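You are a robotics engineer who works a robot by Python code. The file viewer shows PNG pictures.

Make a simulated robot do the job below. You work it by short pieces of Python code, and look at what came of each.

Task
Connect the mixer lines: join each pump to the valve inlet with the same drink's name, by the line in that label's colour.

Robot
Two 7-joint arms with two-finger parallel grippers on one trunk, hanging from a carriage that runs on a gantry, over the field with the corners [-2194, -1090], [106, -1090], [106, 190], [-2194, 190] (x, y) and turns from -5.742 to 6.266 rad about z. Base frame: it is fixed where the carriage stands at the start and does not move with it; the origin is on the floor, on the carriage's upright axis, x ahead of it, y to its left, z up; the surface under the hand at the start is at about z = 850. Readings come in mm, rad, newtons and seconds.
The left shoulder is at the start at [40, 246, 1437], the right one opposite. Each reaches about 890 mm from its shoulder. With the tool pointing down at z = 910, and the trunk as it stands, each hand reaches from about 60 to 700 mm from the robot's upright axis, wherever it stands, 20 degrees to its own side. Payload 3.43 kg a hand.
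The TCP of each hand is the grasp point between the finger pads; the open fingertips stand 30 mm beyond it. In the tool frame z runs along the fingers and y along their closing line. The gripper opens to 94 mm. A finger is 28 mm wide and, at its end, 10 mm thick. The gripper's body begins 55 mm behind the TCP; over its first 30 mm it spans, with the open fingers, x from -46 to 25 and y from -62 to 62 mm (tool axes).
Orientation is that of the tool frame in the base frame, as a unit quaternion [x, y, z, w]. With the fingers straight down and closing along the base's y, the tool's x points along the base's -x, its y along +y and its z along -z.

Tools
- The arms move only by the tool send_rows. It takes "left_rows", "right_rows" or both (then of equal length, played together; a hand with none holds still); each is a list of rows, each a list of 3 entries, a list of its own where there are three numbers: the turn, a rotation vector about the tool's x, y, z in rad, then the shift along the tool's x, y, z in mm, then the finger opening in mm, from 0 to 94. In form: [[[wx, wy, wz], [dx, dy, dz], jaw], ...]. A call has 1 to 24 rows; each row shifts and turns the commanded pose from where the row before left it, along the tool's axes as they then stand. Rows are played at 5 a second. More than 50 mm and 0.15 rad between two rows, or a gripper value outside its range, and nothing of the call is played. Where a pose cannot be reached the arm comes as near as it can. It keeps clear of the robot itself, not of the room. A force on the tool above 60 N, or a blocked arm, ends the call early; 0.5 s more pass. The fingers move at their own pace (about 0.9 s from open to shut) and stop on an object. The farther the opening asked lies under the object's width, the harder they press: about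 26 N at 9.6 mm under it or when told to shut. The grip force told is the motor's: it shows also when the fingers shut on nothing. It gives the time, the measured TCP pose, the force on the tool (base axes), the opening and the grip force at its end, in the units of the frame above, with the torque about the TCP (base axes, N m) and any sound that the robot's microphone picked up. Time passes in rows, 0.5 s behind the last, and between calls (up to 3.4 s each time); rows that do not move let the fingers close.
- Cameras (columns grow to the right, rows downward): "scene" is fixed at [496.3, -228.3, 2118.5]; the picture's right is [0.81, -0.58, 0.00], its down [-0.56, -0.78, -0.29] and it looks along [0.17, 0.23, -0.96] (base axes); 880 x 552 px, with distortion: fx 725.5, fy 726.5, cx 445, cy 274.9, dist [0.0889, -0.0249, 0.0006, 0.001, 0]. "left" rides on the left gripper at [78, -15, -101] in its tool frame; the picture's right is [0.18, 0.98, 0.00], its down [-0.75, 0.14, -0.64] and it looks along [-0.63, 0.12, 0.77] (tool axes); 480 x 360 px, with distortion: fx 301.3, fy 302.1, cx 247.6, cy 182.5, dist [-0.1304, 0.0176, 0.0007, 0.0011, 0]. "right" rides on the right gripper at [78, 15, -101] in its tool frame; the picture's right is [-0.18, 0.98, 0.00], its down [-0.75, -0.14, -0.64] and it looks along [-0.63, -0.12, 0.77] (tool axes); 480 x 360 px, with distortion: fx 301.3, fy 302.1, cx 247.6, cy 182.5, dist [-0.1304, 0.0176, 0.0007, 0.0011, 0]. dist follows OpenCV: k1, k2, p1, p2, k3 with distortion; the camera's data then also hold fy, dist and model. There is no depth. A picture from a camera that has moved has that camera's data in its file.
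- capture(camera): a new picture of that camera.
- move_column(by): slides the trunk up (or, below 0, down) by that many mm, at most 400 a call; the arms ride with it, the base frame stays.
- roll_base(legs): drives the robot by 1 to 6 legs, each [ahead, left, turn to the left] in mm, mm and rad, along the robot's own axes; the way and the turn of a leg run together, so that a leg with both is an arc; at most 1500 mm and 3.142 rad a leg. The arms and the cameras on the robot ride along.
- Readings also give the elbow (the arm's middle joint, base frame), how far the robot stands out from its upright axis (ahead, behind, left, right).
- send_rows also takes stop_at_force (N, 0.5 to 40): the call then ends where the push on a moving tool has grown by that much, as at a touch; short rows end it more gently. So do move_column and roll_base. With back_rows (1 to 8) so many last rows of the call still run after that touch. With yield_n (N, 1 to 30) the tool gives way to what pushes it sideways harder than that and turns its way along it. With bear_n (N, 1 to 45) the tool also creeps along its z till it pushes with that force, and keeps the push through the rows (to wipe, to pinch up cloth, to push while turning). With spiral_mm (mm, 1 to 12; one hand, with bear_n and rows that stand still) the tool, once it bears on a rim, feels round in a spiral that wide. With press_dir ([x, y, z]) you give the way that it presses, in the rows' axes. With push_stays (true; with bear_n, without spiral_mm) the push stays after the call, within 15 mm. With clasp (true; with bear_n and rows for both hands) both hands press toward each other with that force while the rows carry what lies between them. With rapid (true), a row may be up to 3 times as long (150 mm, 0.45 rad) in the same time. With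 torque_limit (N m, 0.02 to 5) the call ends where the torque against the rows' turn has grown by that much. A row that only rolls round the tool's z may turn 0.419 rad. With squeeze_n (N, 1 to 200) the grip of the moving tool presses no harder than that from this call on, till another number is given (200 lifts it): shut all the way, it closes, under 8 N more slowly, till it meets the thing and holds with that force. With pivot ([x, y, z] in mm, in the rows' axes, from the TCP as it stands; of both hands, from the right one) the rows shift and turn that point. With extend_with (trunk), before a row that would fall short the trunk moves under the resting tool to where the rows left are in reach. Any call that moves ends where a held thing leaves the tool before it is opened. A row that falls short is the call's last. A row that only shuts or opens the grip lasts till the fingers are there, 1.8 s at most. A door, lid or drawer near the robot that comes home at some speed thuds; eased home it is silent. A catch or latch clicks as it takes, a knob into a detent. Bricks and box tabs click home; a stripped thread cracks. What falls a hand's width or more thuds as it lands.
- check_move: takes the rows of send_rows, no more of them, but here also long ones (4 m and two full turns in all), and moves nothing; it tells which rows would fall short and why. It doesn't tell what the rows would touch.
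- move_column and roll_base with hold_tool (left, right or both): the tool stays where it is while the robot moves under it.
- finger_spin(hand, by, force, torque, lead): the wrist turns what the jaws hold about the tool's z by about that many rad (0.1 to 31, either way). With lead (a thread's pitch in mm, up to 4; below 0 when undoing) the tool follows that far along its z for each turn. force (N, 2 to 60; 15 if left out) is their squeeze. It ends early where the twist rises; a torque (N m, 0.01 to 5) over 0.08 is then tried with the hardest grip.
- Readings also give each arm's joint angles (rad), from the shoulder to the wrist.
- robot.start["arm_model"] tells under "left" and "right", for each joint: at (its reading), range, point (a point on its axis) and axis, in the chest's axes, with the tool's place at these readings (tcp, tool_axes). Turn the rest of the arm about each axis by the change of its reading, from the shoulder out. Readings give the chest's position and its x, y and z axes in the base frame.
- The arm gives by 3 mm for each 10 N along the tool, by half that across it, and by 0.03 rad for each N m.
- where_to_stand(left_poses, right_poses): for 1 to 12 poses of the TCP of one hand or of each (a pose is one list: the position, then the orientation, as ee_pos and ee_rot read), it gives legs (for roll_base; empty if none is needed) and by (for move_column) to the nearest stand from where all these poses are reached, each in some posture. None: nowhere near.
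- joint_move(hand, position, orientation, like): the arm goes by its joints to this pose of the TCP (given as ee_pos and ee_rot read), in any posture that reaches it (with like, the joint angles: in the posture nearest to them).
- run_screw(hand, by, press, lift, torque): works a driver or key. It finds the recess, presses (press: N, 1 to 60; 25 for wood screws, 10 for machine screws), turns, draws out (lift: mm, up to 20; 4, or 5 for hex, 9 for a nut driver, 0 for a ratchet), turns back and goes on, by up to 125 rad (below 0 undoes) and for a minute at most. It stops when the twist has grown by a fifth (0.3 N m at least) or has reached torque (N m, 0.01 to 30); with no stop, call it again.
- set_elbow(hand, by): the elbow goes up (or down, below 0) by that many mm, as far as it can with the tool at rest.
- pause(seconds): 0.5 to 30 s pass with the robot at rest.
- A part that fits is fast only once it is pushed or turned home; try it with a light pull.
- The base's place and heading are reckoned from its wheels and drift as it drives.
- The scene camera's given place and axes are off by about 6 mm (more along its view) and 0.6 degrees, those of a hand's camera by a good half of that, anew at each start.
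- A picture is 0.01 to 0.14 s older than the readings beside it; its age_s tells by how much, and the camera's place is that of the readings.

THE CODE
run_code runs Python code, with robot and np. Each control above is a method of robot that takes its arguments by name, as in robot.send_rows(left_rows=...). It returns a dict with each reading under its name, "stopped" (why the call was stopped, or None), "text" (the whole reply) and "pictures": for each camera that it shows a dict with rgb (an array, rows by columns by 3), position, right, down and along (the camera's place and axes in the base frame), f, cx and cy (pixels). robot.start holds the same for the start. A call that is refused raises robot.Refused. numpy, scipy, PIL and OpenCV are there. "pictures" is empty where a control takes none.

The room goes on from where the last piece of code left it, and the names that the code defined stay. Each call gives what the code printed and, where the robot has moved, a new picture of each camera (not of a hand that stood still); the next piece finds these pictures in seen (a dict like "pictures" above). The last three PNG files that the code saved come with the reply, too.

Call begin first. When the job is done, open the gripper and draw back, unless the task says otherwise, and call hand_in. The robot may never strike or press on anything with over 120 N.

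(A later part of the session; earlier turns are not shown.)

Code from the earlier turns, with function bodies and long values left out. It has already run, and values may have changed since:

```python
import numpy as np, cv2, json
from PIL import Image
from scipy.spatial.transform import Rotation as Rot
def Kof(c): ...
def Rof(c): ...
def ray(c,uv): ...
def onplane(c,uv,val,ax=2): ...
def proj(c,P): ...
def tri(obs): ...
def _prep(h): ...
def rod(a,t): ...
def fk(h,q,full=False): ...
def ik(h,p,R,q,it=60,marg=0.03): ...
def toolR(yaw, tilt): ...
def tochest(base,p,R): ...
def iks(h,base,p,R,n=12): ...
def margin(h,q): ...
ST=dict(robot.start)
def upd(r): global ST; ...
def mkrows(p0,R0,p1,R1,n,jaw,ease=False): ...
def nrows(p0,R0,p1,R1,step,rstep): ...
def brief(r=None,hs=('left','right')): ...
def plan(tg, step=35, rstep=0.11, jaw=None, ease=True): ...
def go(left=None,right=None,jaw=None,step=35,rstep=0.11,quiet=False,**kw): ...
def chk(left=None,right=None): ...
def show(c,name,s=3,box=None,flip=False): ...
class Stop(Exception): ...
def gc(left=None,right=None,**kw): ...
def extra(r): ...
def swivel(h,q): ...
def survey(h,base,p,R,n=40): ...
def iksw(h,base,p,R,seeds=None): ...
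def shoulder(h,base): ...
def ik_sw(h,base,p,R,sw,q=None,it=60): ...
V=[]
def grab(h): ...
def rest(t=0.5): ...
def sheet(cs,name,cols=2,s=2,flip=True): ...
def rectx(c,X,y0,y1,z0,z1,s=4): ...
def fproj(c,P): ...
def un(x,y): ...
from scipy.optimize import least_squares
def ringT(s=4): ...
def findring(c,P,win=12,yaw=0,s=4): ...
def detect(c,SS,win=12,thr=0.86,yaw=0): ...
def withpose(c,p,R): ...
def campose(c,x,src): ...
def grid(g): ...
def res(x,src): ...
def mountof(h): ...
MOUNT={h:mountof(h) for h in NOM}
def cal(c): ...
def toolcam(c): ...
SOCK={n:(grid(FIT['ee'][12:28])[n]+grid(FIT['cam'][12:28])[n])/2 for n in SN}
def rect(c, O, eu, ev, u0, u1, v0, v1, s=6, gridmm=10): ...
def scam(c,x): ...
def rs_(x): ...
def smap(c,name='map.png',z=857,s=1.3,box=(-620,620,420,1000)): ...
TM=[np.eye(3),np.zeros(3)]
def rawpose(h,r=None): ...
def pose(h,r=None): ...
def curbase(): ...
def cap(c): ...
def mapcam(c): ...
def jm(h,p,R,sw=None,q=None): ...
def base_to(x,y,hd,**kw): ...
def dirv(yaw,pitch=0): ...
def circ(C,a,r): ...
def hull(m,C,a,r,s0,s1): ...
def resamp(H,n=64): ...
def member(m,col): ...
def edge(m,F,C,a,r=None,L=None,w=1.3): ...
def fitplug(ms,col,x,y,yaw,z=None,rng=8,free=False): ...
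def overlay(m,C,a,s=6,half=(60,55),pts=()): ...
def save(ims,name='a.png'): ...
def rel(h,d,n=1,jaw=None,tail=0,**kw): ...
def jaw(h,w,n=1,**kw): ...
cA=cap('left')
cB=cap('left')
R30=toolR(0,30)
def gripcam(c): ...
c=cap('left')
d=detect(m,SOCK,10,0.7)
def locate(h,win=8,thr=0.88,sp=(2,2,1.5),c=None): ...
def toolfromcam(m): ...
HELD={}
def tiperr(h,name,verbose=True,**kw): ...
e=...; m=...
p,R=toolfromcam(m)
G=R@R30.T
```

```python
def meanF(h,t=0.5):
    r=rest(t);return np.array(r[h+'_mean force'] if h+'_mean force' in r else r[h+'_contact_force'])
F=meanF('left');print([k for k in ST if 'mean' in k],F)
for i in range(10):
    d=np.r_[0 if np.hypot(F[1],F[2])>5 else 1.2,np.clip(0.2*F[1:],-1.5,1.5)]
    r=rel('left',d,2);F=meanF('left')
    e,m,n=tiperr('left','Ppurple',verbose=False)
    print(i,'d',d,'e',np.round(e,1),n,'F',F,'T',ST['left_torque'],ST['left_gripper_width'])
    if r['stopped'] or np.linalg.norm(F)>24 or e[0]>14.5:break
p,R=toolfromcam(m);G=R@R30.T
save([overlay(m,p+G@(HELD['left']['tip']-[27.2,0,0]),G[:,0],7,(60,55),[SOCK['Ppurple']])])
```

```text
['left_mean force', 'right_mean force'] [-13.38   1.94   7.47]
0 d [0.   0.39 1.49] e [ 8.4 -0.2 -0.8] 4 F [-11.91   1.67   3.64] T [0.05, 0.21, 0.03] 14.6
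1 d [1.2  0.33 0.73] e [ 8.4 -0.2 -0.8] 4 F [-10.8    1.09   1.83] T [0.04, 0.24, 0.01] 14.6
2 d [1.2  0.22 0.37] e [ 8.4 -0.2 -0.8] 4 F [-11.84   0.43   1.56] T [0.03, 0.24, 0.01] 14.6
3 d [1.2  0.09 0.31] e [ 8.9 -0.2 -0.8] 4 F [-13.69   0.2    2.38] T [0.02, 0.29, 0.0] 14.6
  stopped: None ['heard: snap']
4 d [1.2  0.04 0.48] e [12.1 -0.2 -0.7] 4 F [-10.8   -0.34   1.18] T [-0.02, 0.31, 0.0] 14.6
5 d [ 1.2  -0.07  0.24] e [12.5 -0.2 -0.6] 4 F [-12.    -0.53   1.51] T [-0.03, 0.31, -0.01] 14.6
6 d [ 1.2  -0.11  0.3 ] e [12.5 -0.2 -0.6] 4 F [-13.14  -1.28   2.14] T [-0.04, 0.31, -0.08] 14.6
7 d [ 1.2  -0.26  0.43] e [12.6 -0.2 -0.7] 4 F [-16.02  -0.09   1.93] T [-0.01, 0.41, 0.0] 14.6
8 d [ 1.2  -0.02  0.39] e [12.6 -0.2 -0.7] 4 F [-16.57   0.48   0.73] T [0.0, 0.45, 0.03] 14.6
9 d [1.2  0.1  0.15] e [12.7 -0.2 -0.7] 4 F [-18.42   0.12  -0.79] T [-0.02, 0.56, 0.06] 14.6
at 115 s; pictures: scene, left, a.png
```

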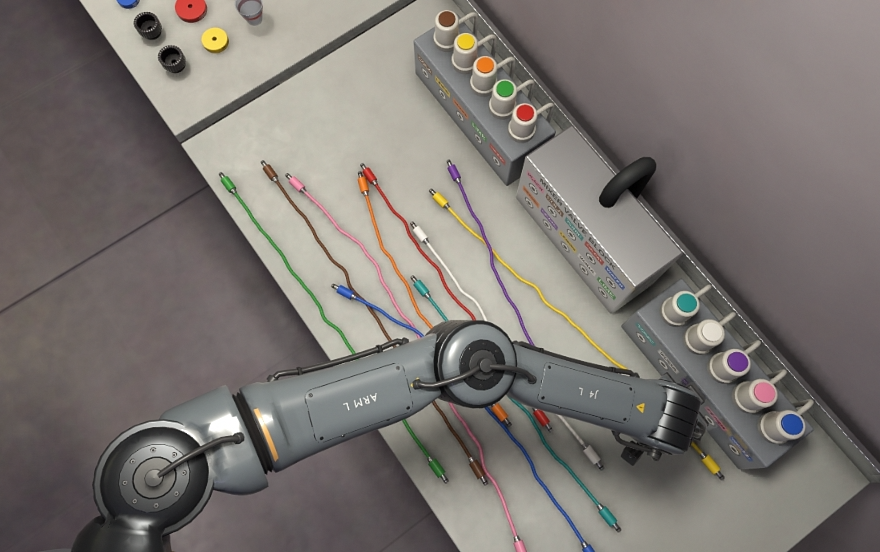

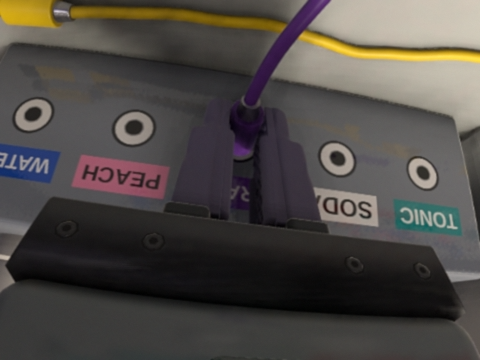

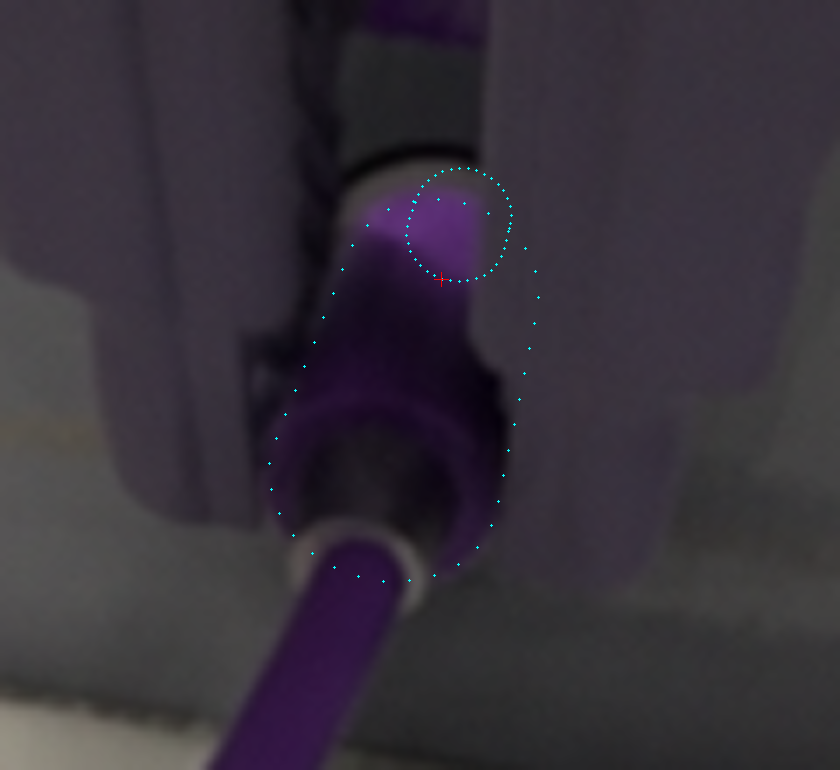

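```python
def servoF(h,name,Fx,tol=1.2,n=10,log=True):
    F=meanF(h)
    for i in range(n):
        if abs(F[0]-Fx)<tol and np.hypot(F[1],F[2])<2.2:break
        dx=np.clip(0.45*(F[0]-Fx),-3.5,3.5)
        rel(h,np.r_[dx,np.clip(0.2*F[1],-1.2,1.2),np.clip(0.2*F[2]+0.2*dx,-1.5,1.5)],2);F=meanF(h)
        if log: e,m,k=tiperr(h,name,verbose=False);print('   e',np.round(e,1),'F',F)
        if log and e[0]<9:break
    return F
servoF('left','Ppurple',4.0,tol=1.0)
print('relax');servoF('left','Ppurple',0)
```

```text
e [12.7 -0.2 -0.6] F [-12.35  -0.36   0.16]
   e [12.6 -0.2 -0.6] F [-5.83 -2.66 -3.09]
   e [12.6 -0.2 -0.5] F [-2.58 -1.52 -1.08]
   e [12.5 -0.2 -0.4] F [ 1.38 -1.84 -1.67]
   e [12.5 -0.2 -0.4] F [ 1.73 -0.57  1.66]
   e [12.5 -0.2 -0.4] F [5.52 0.01 0.6 ]
   e [12.4 -0.2 -0.4] F [ 5.48 -0.03  0.77]
   e [12.4 -0.2 -0.4] F [ 4.34 -0.74  0.89]
relax
   e [12.4 -0.2 -0.4] F [ 0.79 -0.42  0.41]
at 126 s; pictures: scene, right
```

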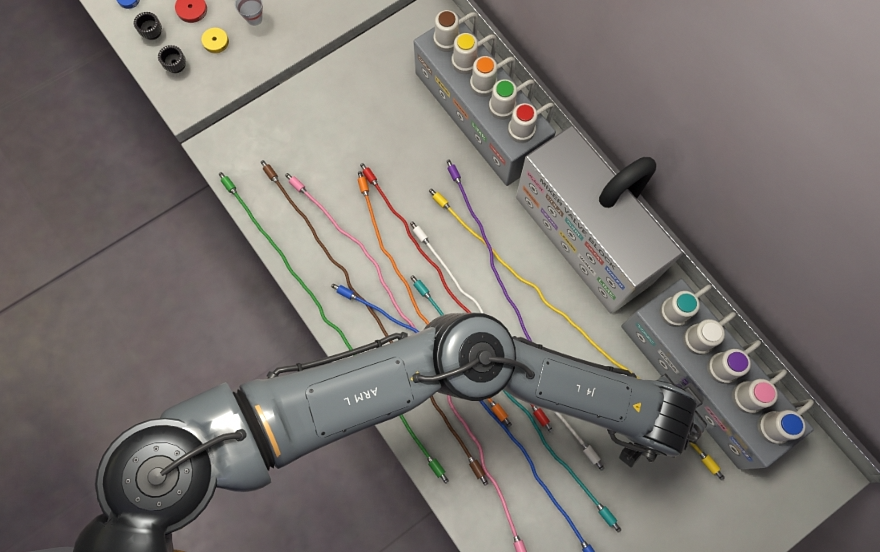

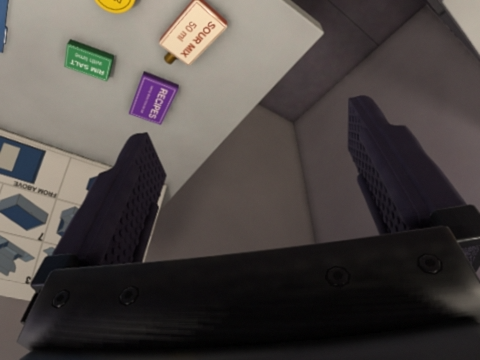

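```python
def parkpose(h):
    b=curbase();s=1 if h=='left' else -1
    return np.array([b[0],b[1],0])+Rot.from_euler('z',b[2]).apply([470,290*s,1170]),toolR(np.degrees(b[2]),22)
jaw('left',30,1);print(ST['left_gripper_width'],ST['left_contact_force'])
rel('left',(-14,0,30),3,stop_at_force=6);rel('left',(-40,0,50),3);rest();c=cap('left');show(c,'a.png',2,flip=True)
gc(left=parkpose('left'));rest()
base_to(92,185,45);rest();smap(cap('scene'))
```

```text
stopped: None ['left_mean force: [0.0, -0.1, 0.0]', 'right_mean force: [0.1, 0.18, 0.08]']
29.5 [0.4, -0.2, -0.3]
  left p [ 631.6 -317.9 1170.4] yaw -43.8 tilt 21.9 roll -0.0 F [-0.2  0.   1.1] w 29.5 g 0.1 q [ 1.93  1.07 -1.84  2.17 -1.33 -0.17  2.65]
base None [] [  97.4  185.1   42.7 1375.6]
at 139 s; pictures: scene, right, left, a.png, map.png
```

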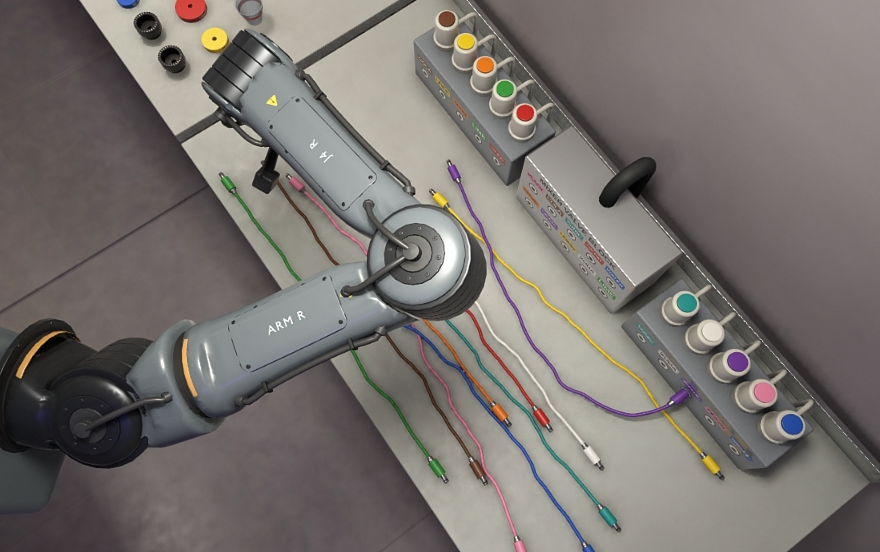

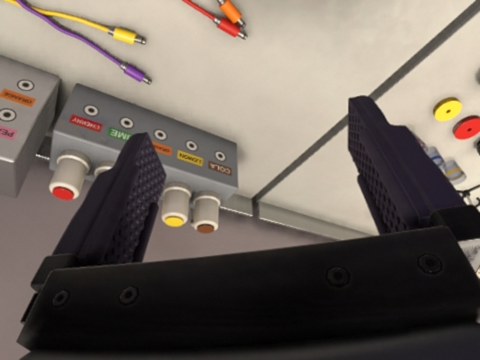

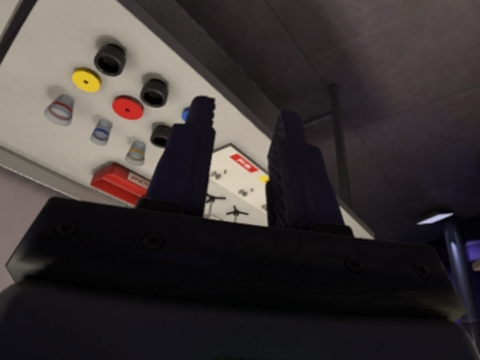

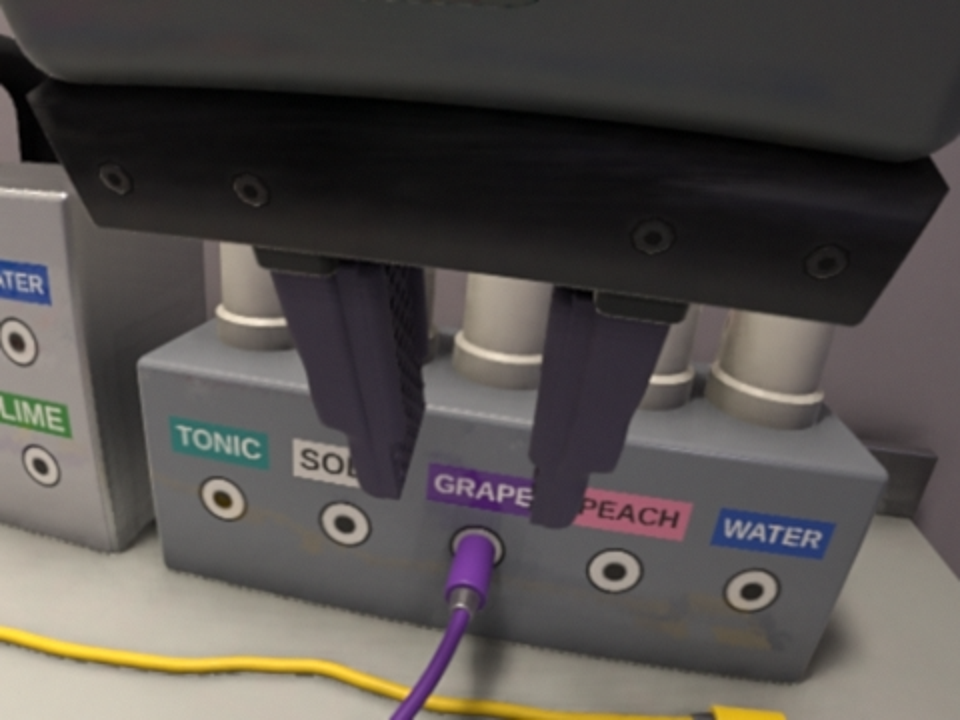

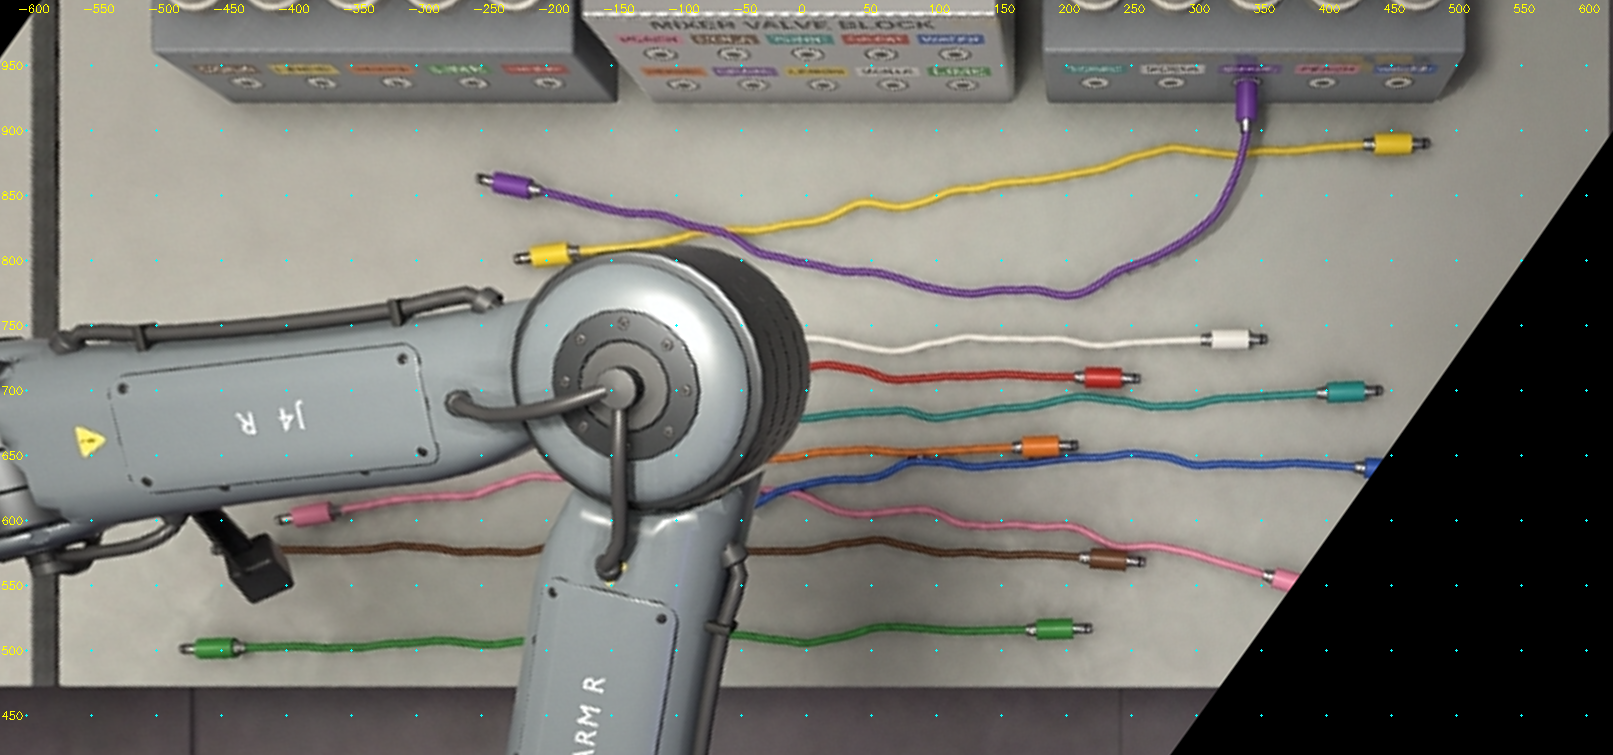

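```python
def reloc(h,c=None,win=20,apply=True):
    c=c or cap(h);m=mapcam(c);d=detect(m,SOCK,win,0.89)
    if len(d)<2: print('  reloc: rings',len(d));return c
    P=np.array([SOCK[n] for n in d]);U=np.array([f[0] for f in d.values()]);R0=Rof(m)
    mk=lambda x:withpose(m,m['position']+x[:3],Rot.from_rotvec(x[3:]/1000).as_matrix()@R0)
    f=least_squares(lambda x:np.r_[((fproj(mk(x),P)-U)/0.15).ravel(),x/np.r_[6,6,1,1.5,1.5,8]],np.zeros(6),loss='soft_l1',f_scale=2);x=f.x
    print('  reloc',len(d),np.round(x,1),'rms %.2f'%(np.sqrt(np.mean(f.fun[:-6]**2))*.15))
    if apply:
        Rz=Rot.from_euler('z',x[5]/1000).as_matrix();o=m['position']
        TM[1]=Rz@(TM[1]-o)+o+np.r_[x[:2],0];TM[0]=Rz@TM[0]
    return c
for h,uvs in(('left',[(48,197),(440,245),(5,275),(465,315)]),):
    tc=toolcam(V[8]);print([onplane(tc,uv,-55) for uv in uvs])
gc(right=([740,230,1020],toolR(20,25)),jaw=60);rest();c0=reloc('right');m0=mapcam(c0)
v,s=fitplug(m0,'purple',857,226,77,z=860.5);print(v,s)
a=dirv(70);gc(right=(np.r_[v[:2]-30*a[:2],965],toolR(68,25)),jaw=40);rest();c1=reloc('right',apply=False);m1=mapcam(c1)
v1,s=fitplug(m1,'purple',*v,z=860.5,rng=4);print(v1,s)
v,s=fitplug([m0,m1],'purple',*v,z=860.5,rng=2,free=True);print(v,s)
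save([overlay(mm,np.array([v[0],v[1],860.5+v[3]]),dirv(v[2]),4) for mm in(m0,m1)])
```

```text
[array([ 20.18, -48.23, -55.  ]), array([ 21.42,  52.8 , -55.  ]), array([-20.72, -74.46, -55.  ]), array([-16.73,  92.99, -55.  ])]
  right p [ 735.1  229.2 1019.9] yaw 20.1 tilt 24.8 roll -0.1 F [-0.1 -0.6  0.3] w 59.9 g 0.1 q [ 1.73  1.14 -2.11  1.9  -0.98 -0.45  2.65]
  reloc 6 [ 0.5 -0.4  0.5 -0.7 -0.2  0.4] rms 0.02
[855.6  224.93  79.15] 0.529396653175354
  right p [849.7 194.6 964.5] yaw 68.0 tilt 25.0 roll -0.1 F [ 0.1 -0.1  1.1] w 40.1 g 0.1 q [ 1.54  1.13 -2.13  1.32 -0.56  0.2   1.43]
  reloc 3 [-0.4 -0.   0.6  0.7 -0.2 -2.5] rms 0.03
[856.14 223.43  78.63] 0.37221473455429077
[856.69 225.    78.46  -1.04   7.4   25.91] 0.4692685008049011
at 145 s; pictures: scene, right, a.png
```

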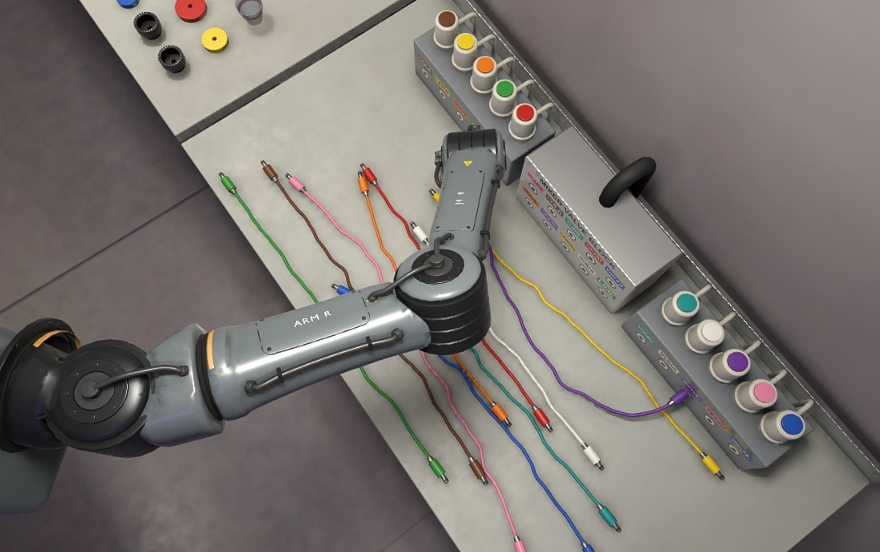

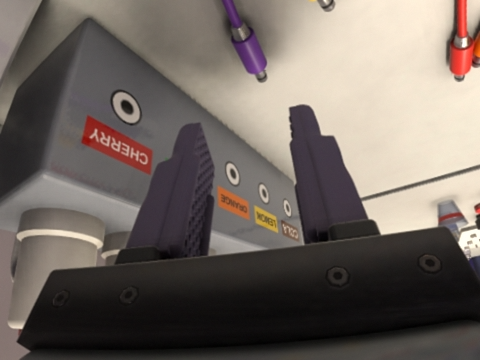

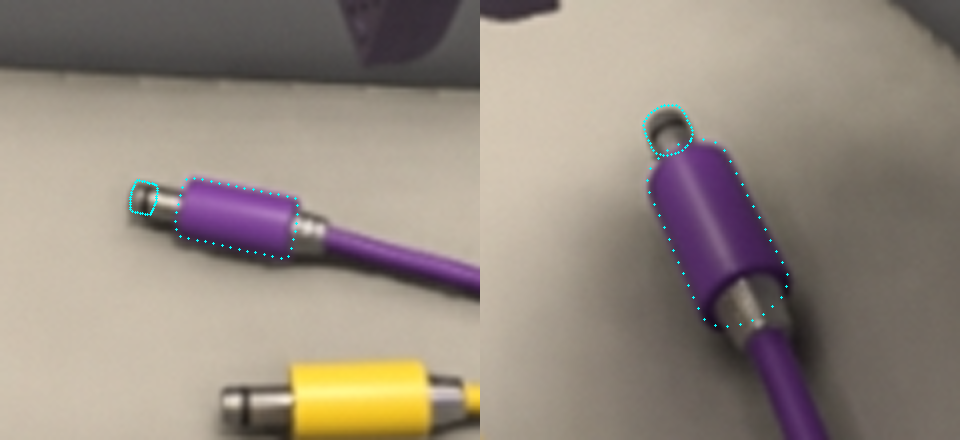

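```python
ZP=860.3;GZ={'left':-23.,'right':-23.}
def extra(r):
    keys=set(k+':' for k in robot.start)
    return [l for l in r['text'].split('\n') if not any(l.startswith(k) for k in keys) and not l.startswith('at ') and 'joints allow a turn' not in l and 'mean force' not in l and l!=r['stopped']]
def touchdown(h,col,v,jw=32,dyaw=0,back=13.5,zp=None):
    zp=zp or ZP;yaw=v[2]+dyaw;a=dirv(yaw);Rg=toolR(yaw,30);xy=np.array(v[:2])-back*a[:2]
    gc(**{h:[(np.r_[xy,930],Rg),(np.r_[xy,903],Rg)]},jaw=jw,step=20,quiet=True,stop_at_force=6);rest()
    c=cap(h);g=gripcam(c);zz=zp-pose(h)[0][2]
    w,s=fitplug(g,col,back,0,-dyaw,z=zz,rng=4);print('  in hand frame',np.round(w,1),round(s,2))
    G=pose(h)[1]@R30.T;d=G@np.r_[np.clip(0.5*(w[0]-back),-2,2),np.clip(w[1]-0.3,-4,4),0]
    rel(h,np.r_[d[:2],889-pose(h)[0][2]],4,stop_at_force=4)
    r=rel(h,(0,0,-9.6),12,stop_at_force=3);brief(hs=(h,))
    c=cap(h);g=gripcam(c);w,s=fitplug(g,col,back,0,-dyaw,z=GZ[h],rng=4);print('  at touch',np.round(w,1),round(s,2))
    HELD[h]=dict(c=c,w=w,col=col)
    return overlay(g,np.array([w[0],w[1],GZ[h]]),dirv(w[2]),4,(60,55))
save([touchdown('right','purple',[856.4,224.5,78.5],dyaw=-2)])
```

```text
in hand frame [11.6  0.2  2.9] 0.32
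  stopped: stopped in row 8 (right hand): the force on the tool changed by as much as was asked; the commanded pose now lies on the row's line, as far along as the tool got []
  right p [855.  210.9 883.2] yaw 75.9 tilt 30.0 roll 0.3 F [ 0.6 -0.9 -0.2] w 32.0 g 0.0 q [ 1.26  0.97 -2.08  1.04 -0.29  0.37  1.33]
  at touch [13.3  1.4  2.8] 0.33
at 152 s; pictures: scene, right, a.png
```

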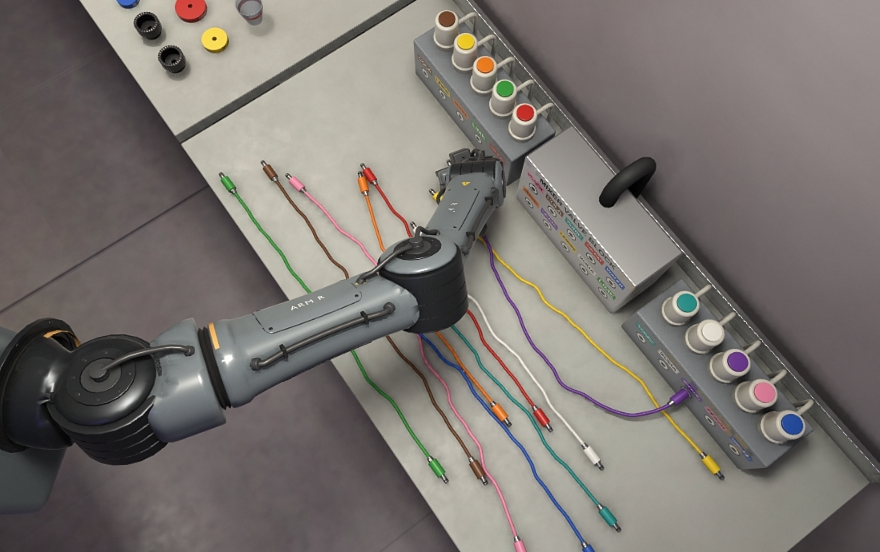

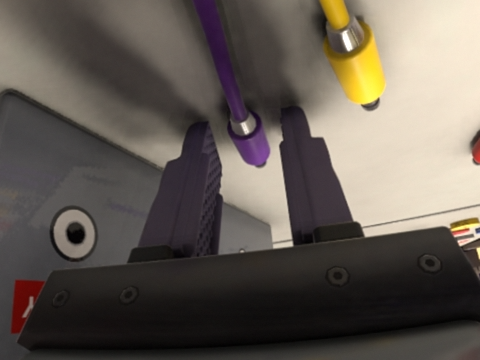

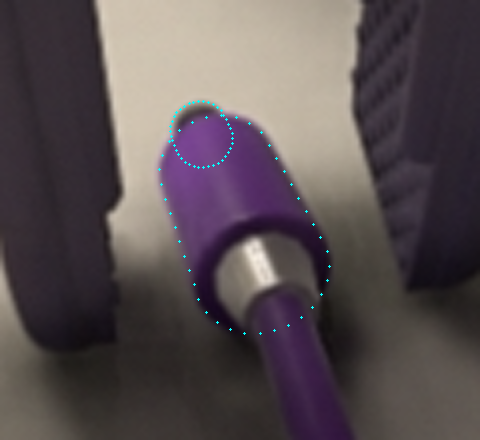

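```python
def close(h):
    H=HELD[h];jaw(h,0,2);print('  width',ST[h+'_gripper_width'],'grip',ST[h+'_grasp_force'])
    if not 13<ST[h+'_gripper_width']<16: raise Stop('odd width')
    c=cap(h);w,s=fitplug(gripcam(c),H['col'],H['w'][0],0.5,0,z=GZ[h],rng=2);print('  closed',np.round(w,1),round(s,2))
    H['tip']=np.array([H['w'][0]+27.2,0.6,GZ[h]]);H['ax']=np.array([1.,0,0]);H['cB']=c
    rel(h,(0,0,25),3)
def prepose(h,name,gap=15,dz=0):
    return SOCK[name]-HELD[h]['tip']+[-gap,0,dz],R30
def heldview(h,m,name=None,s=5):
    p,R=toolfromcam(m);G=R@R30.T
    return overlay(m,p+G@(HELD[h]['tip']-27.2*HELD[h]['ax']),G@HELD[h]['ax'],s,(60,55),[SOCK[name]] if name else [])
close('right')
gc(right=[([835,180,1000],toolR(70,30)),([835,50,1060],toolR(5,30)),prepose('right','Vpurple',20,80),prepose('right','Vpurple',15)],step=25,rstep=0.09);rest()
e,m,n=tiperr('right','Vpurple');save([heldview('right',m,'Vpurple')])
```

```text
width 14.3 grip 25.9
  closed [13.1  0.6  0.1] 0.16
  right p [864.1  30.1 917.5] yaw 0.0 tilt 29.9 roll 0.0 F [-0.3  0.2 -0.3] w 14.3 g 26.2 q [ 1.33  1.31 -2.06  1.44 -0.51 -0.38  2.41]
  tip-socket [-17.8  -0.5  -1. ] axis yaw 0.1 pitch -0.1 rings 3 corr [-0.7  1.1  0.3] rms 0.01
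at 160 s; pictures: scene, right, a.png
```

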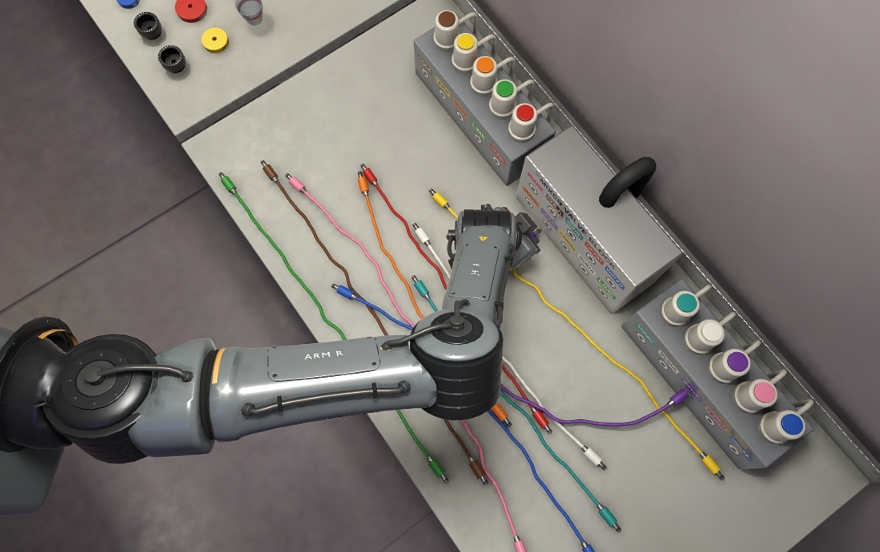

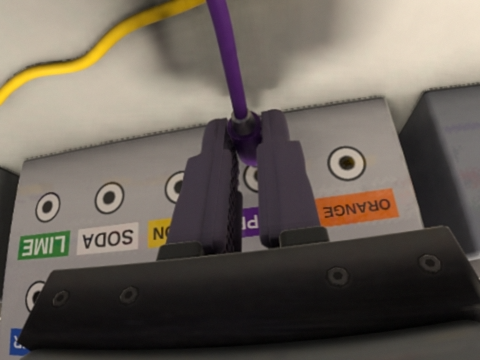

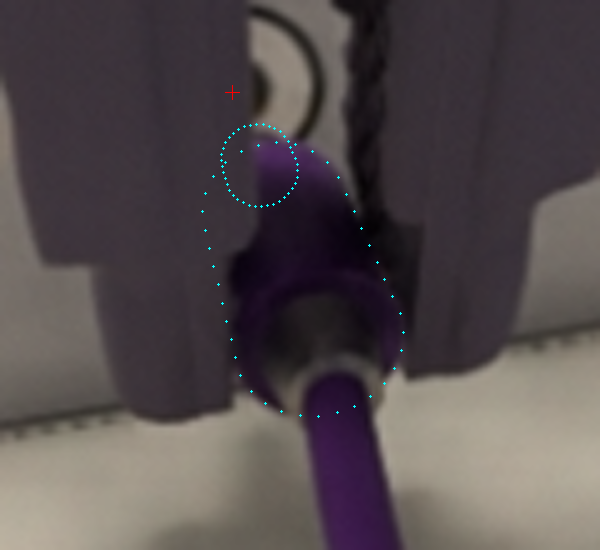

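```python
def align(h,name,gap=4,off=(0,0)):
    for i in range(4):
        e,m,n=tiperr(h,name,verbose=False);d=np.r_[-gap,off]-e
        if n==0: raise Stop('no rings')
        if abs(d[0])<2 and np.hypot(d[1],d[2])<0.65:break
        if i==3:break
        if d[0]>-2 and d[0]<0:d[0]=0
        rel(h,d,max(2,int(np.linalg.norm(d)/4)),stop_at_force=6);rest()
    print('  aligned',np.round(e,1),'rings',n);return m
def push(h,name,fmax=22,verbose=False):
    F=meanF(h);snap=False;log=[]
    for i in range(26):
        side=np.hypot(F[1],F[2]);dx=0 if side>5 else (2.2 if F[0]>-9 else 1.5)
        r=rel(h,np.r_[dx,np.clip(0.2*F[1:]*(side>1.2),-1.5,1.5)],2);F=meanF(h)
        snap|=('snap' in r['text'] or 'snap' in ST['text'] or 'click' in r['text'] or 'click' in ST['text'])
        e,m,n=tiperr(h,name,verbose=False);log.append('%.1f/%.0f'%(e[0],-F[0]))
        if verbose:print('   ',np.round(e,1),F)
        if r['stopped'] or F[0]<-fmax or (snap and F[0]<-14) or (e[0]<1.5 and F[0]<-9):break
    print('  depth/force',' '.join(log),'snap',snap,'e',np.round(e,1),'F',F);return snap,e,m
def verify(h,name):
    F=servoF(h,name,4.5,tol=1.5,log=False);e,m,n=tiperr(h,name,verbose=False);print('  pull F',F,'e',np.round(e,1))
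    ok=F[0]>2.5 and e[0]>10
    F=servoF(h,name,0,log=False);return ok
def release(h,w=28):
    jaw(h,w,1);rel(h,(-12,0,26),3,stop_at_force=6);rel(h,(-35,0,50),3);rest();return cap(h)
def plugin(h,name,off=(0,0.3)):
    m=align(h,name,off=off);im0=heldview(h,m,name,4)
    snap,e,m=push(h,name);im1=heldview(h,m,name,4)
    ok=snap and verify(h,name)
    ims=[im0,im1]
    if ok:
        c=release(h);ims.append(cv2.resize(c['rgb'][::-1,::-1],(587,440),interpolation=cv2.INTER_CUBIC));DONE.append(name)
    save(ims);print(name,'OK' if ok else 'NOT DONE',len(DONE));return ok
DONE=['Ppurple']
plugin('right','Vpurple')
```

```text
aligned [-2.2  0.4  0.8] rings 4
  stopped: None ['heard: snap']
  depth/force 0.3/2 1.0/3 2.2/5 5.4/4 6.2/8 6.4/9 6.7/10 7.5/12 11.3/10 11.7/10 11.8/12 11.9/16 snap True e [11.9  0.1 -0.1] F [-16.29  -0.2    2.65]
  pull F [ 3.5  -0.76 -0.88] e [11.7  0.1  0.8]
Vpurple OK 2
at 195 s; pictures: scene, right, a.png
```

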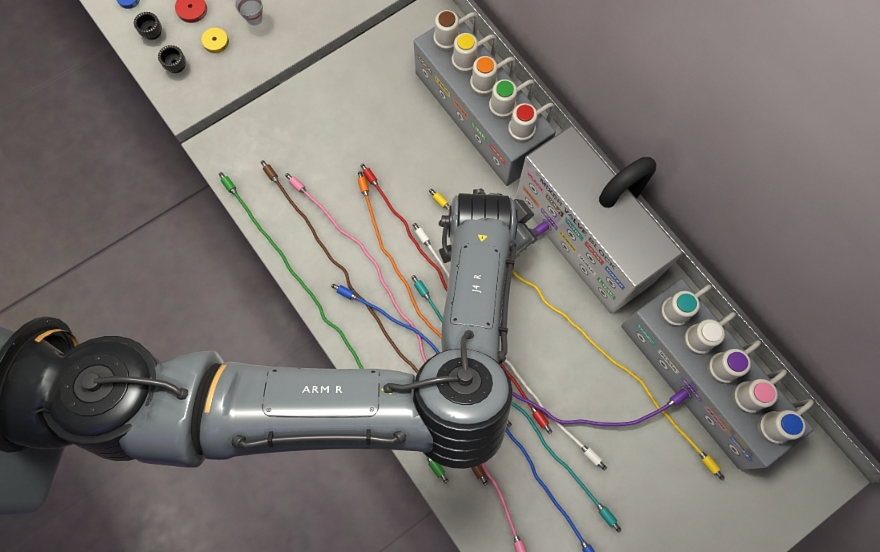

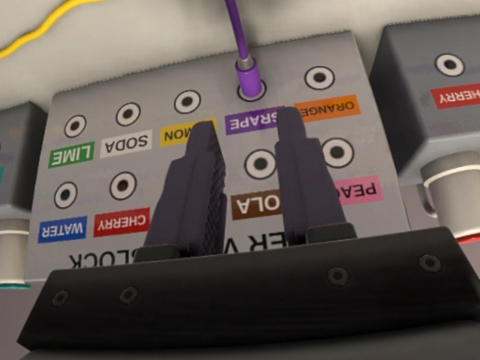

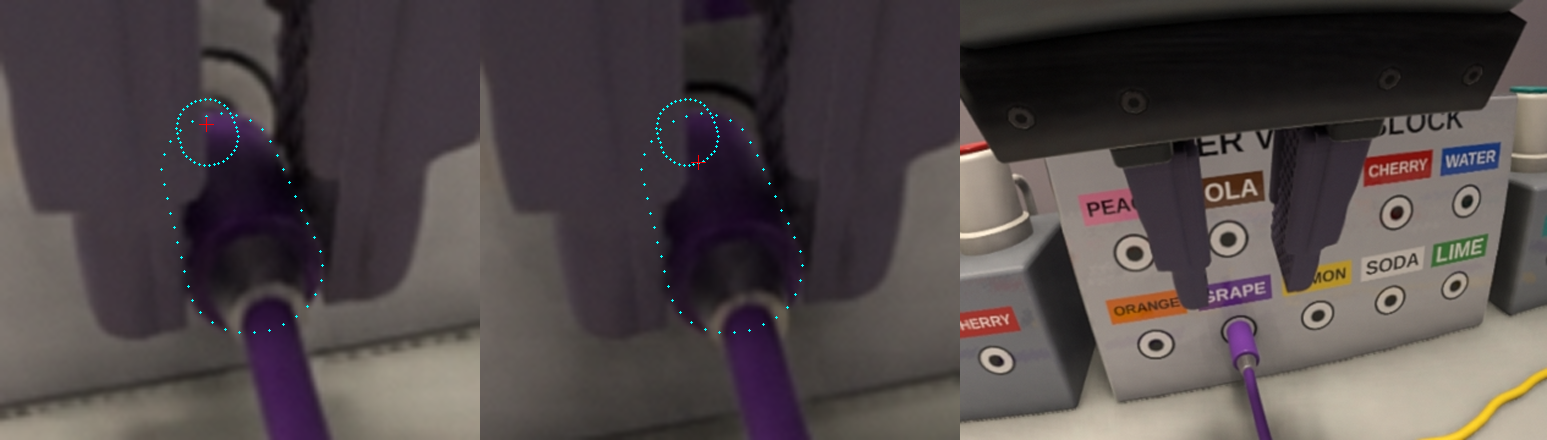

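```python
gc(right=([680,-20,1080],toolR(0,8)),jaw=94);rest();c=reloc('right');m=mapcam(c)
im=rect(m,[0,0,855],[0,-1,0],[1,0,0],-400,400,600,940,1.6,50);Image.fromarray(im).save('a.png')
smap(cap('scene'));
```

```text
right p [ 676.4  -20.9 1081.2] yaw 0.2 tilt 8.0 roll -0.0 F [ 0.8  0.3 -0.6] w 93.6 g 0.0 q [ 1.55  1.83 -1.68  2.11 -1.39 -0.18  2.58]
  reloc 9 [-0.5  0.6  0.1 -0.6 -0.6  1.1] rms 0.04
at 197 s; pictures: scene, right, a.png, map.png
```

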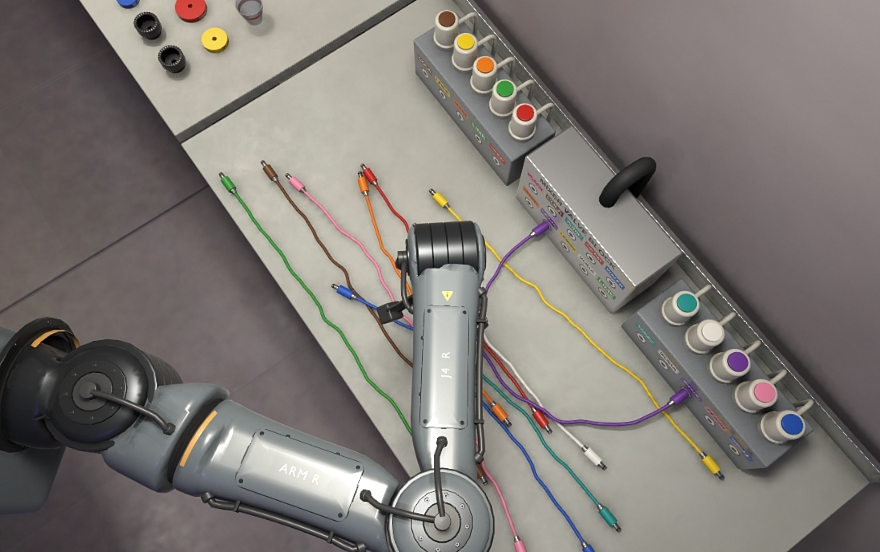

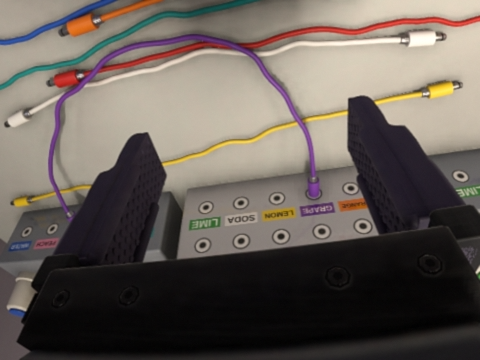

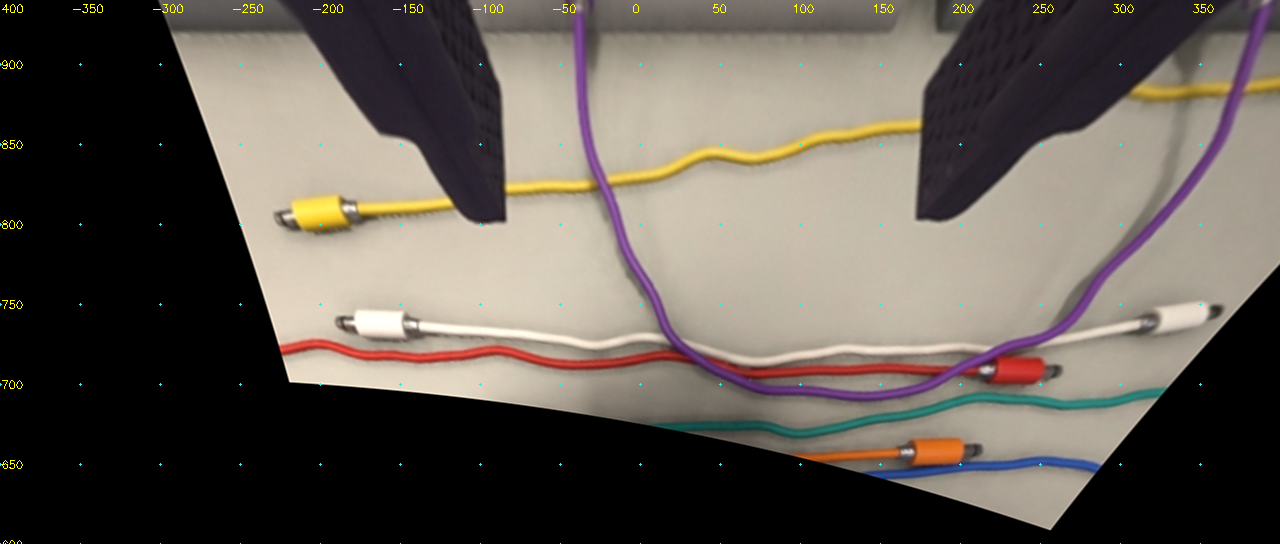

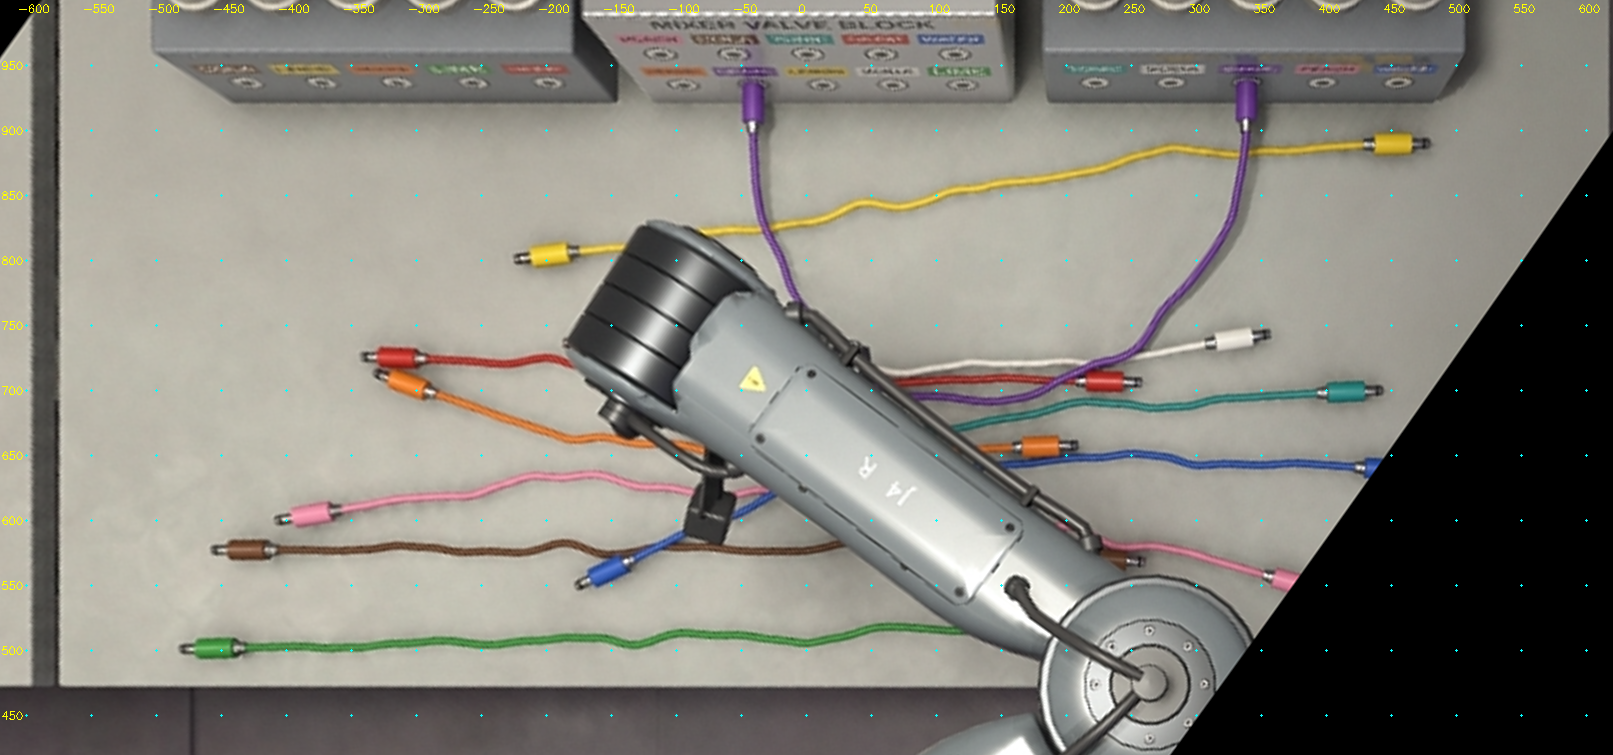

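```python
def look(h,col,x,y,yaw,s=4,tilt=20,z=965):
    a=dirv(yaw);gc(**{h:(np.r_[np.array([x,y])-45*a[:2],z],toolR(yaw,tilt))},jaw=60,quiet=True);rest()
    m1=mapcam(cap(h));v,sc=fitplug(m1,col,x,y,yaw,z=ZP,rng=10);print('  plug',np.round(v,1),round(sc,2))
    a=dirv(v[2]);im=rect(m1,[v[0],v[1],ZP-2],np.cross(a,[0,0,1]),a,-55,55,-55,55,4,10)
    save([overlay(m1,np.r_[v[:2],ZP],a,s),im]);return v
gc(right=parkpose('right'),quiet=True)
base_to(92,-220,-45)
gc(left=([700,-300,1040],toolR(-25,22)),jaw=94,quiet=True);rest();reloc('left')
v=look('left','white',739,-329,-83)
```

```text
base None [] [  87.6 -211.   -46.1 1380.2]
  reloc 5 [-0.   0.3  0.2  0.1 -0.  -0.7] rms 0.03
  plug [ 737.6 -329.1  -81.1] 0.24
at 211 s; pictures: scene, right, left, a.png
```

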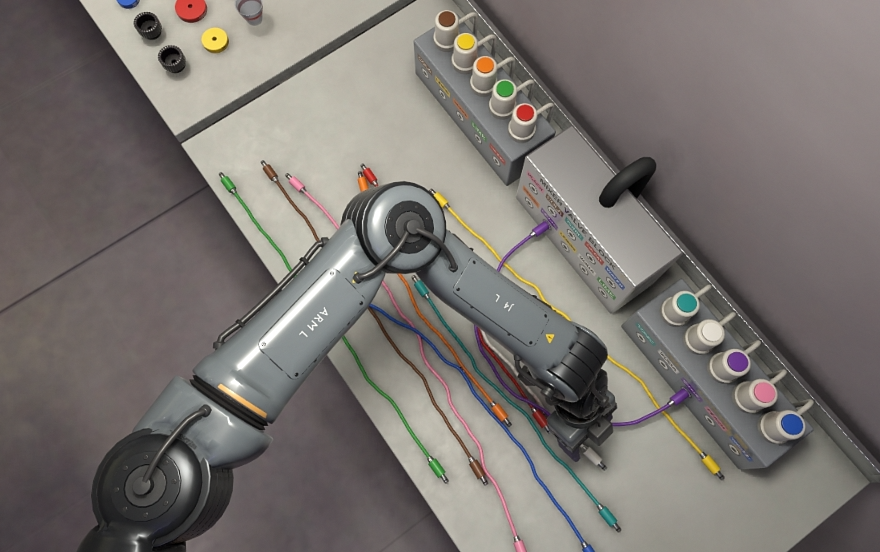

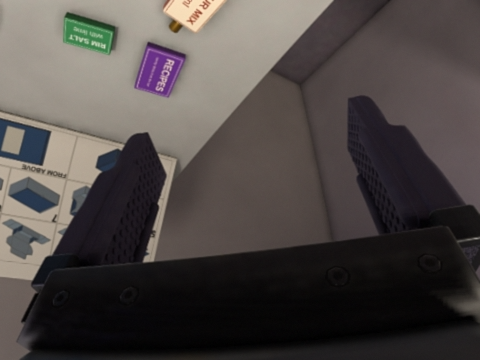

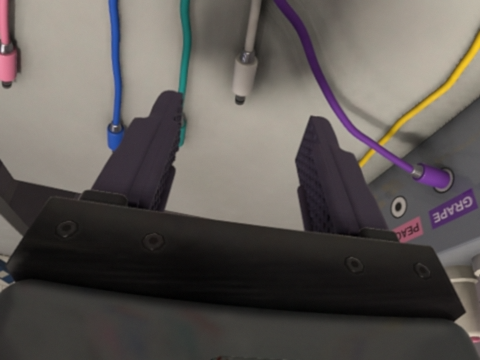

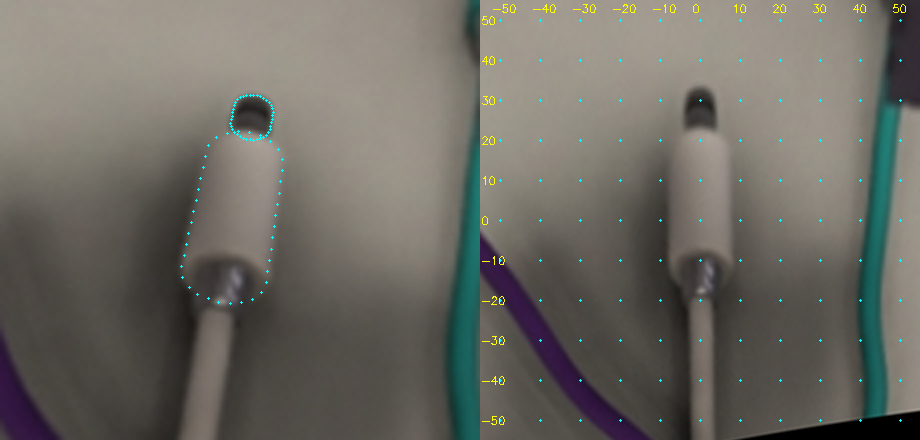

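```python
save([touchdown('left','white',v,jw=30)])
print(chk(left=[([745,-330,910],None),([760,-480,1080],None),([765,-480,1200],None),([765,-440,1280],toolR(-60,30)),([780,-400,1280],toolR(0,30))])['text'])
```

```text
in hand frame [11.9  1.4 -1. ] 0.16
  stopped: stopped in row 10 (left hand): the force on the tool changed by as much as was asked; the commanded pose now lies on the row's line, as far along as the tool got []
  left p [ 738.3 -315.7  884. ] yaw -81.3 tilt 29.5 roll -0.3 F [0.1 0.  0.2] w 30.0 g 0.1 q [ 1.31  1.05 -2.11  1.44 -0.29  0.07  1.38]
  at touch [11.1 -0.9 -2.8] 0.18
left hand would fall short: row 8 (row 8: joint 5, 7 at its end (1 is at the shoulder); short by 4.0 mm and 0.087 rad; the last pose is in reach with the trunk moved by 50.0 mm; with extend_with the robot looks for a place from which the rows are in reach)
at 219 s; pictures: scene, left, a.png
```

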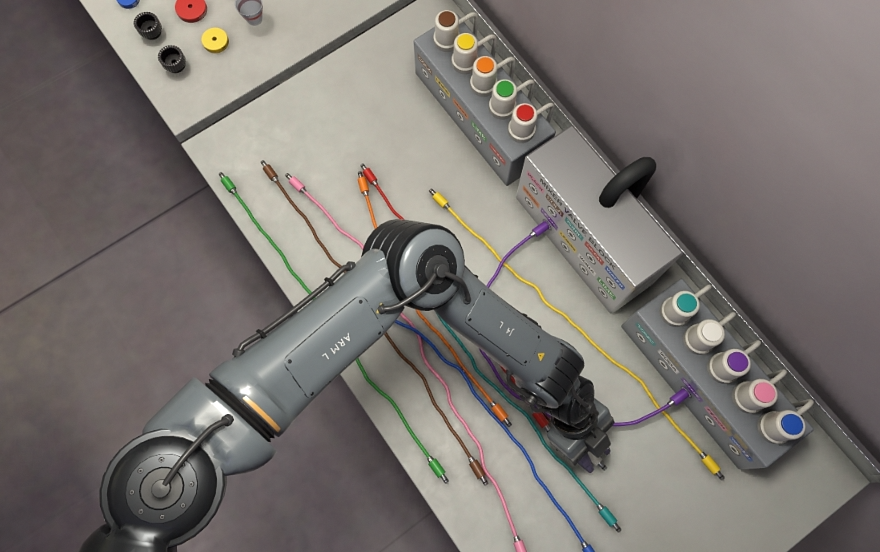

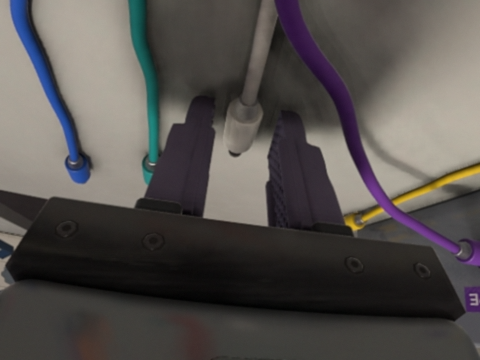

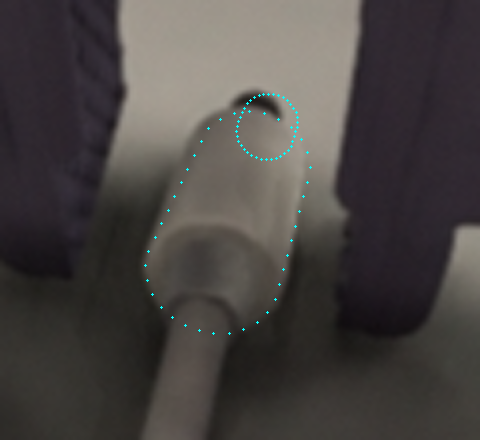

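```python
HELD['left']['w']=np.array([12.6,0,0]);cW=HELD['left']['c']
close('left')
ims=[overlay(gripcam(c),np.array([12.9,0.,-23]),dirv(0),5,(40,50)) for c in(cA,cW)]+[overlay(gripcam(c),np.array([12.9,0.6,-23]),dirv(0),5,(40,50)) for c in(cB,HELD['left']['cB'])]
save(ims)
gc(left=[([765,-420,935],None),([770,-520,1000],None)],step=10,stop_at_force=4);print(meanF('left'))
```

```text
width 14.4 grip 25.8
  closed [12.1  1.5  3.1] 0.23
  left p [ 768.9 -517.4 1001.9] yaw -81.4 tilt 29.8 roll -0.2 F [ 0.   0.8 -0.1] w 14.4 g 26.3 q [ 1.51  0.63 -2.    1.09 -0.6   0.19  1.56]
[ 0.01  0.12 -0.39]
at 231 s; pictures: scene, left, a.png
```

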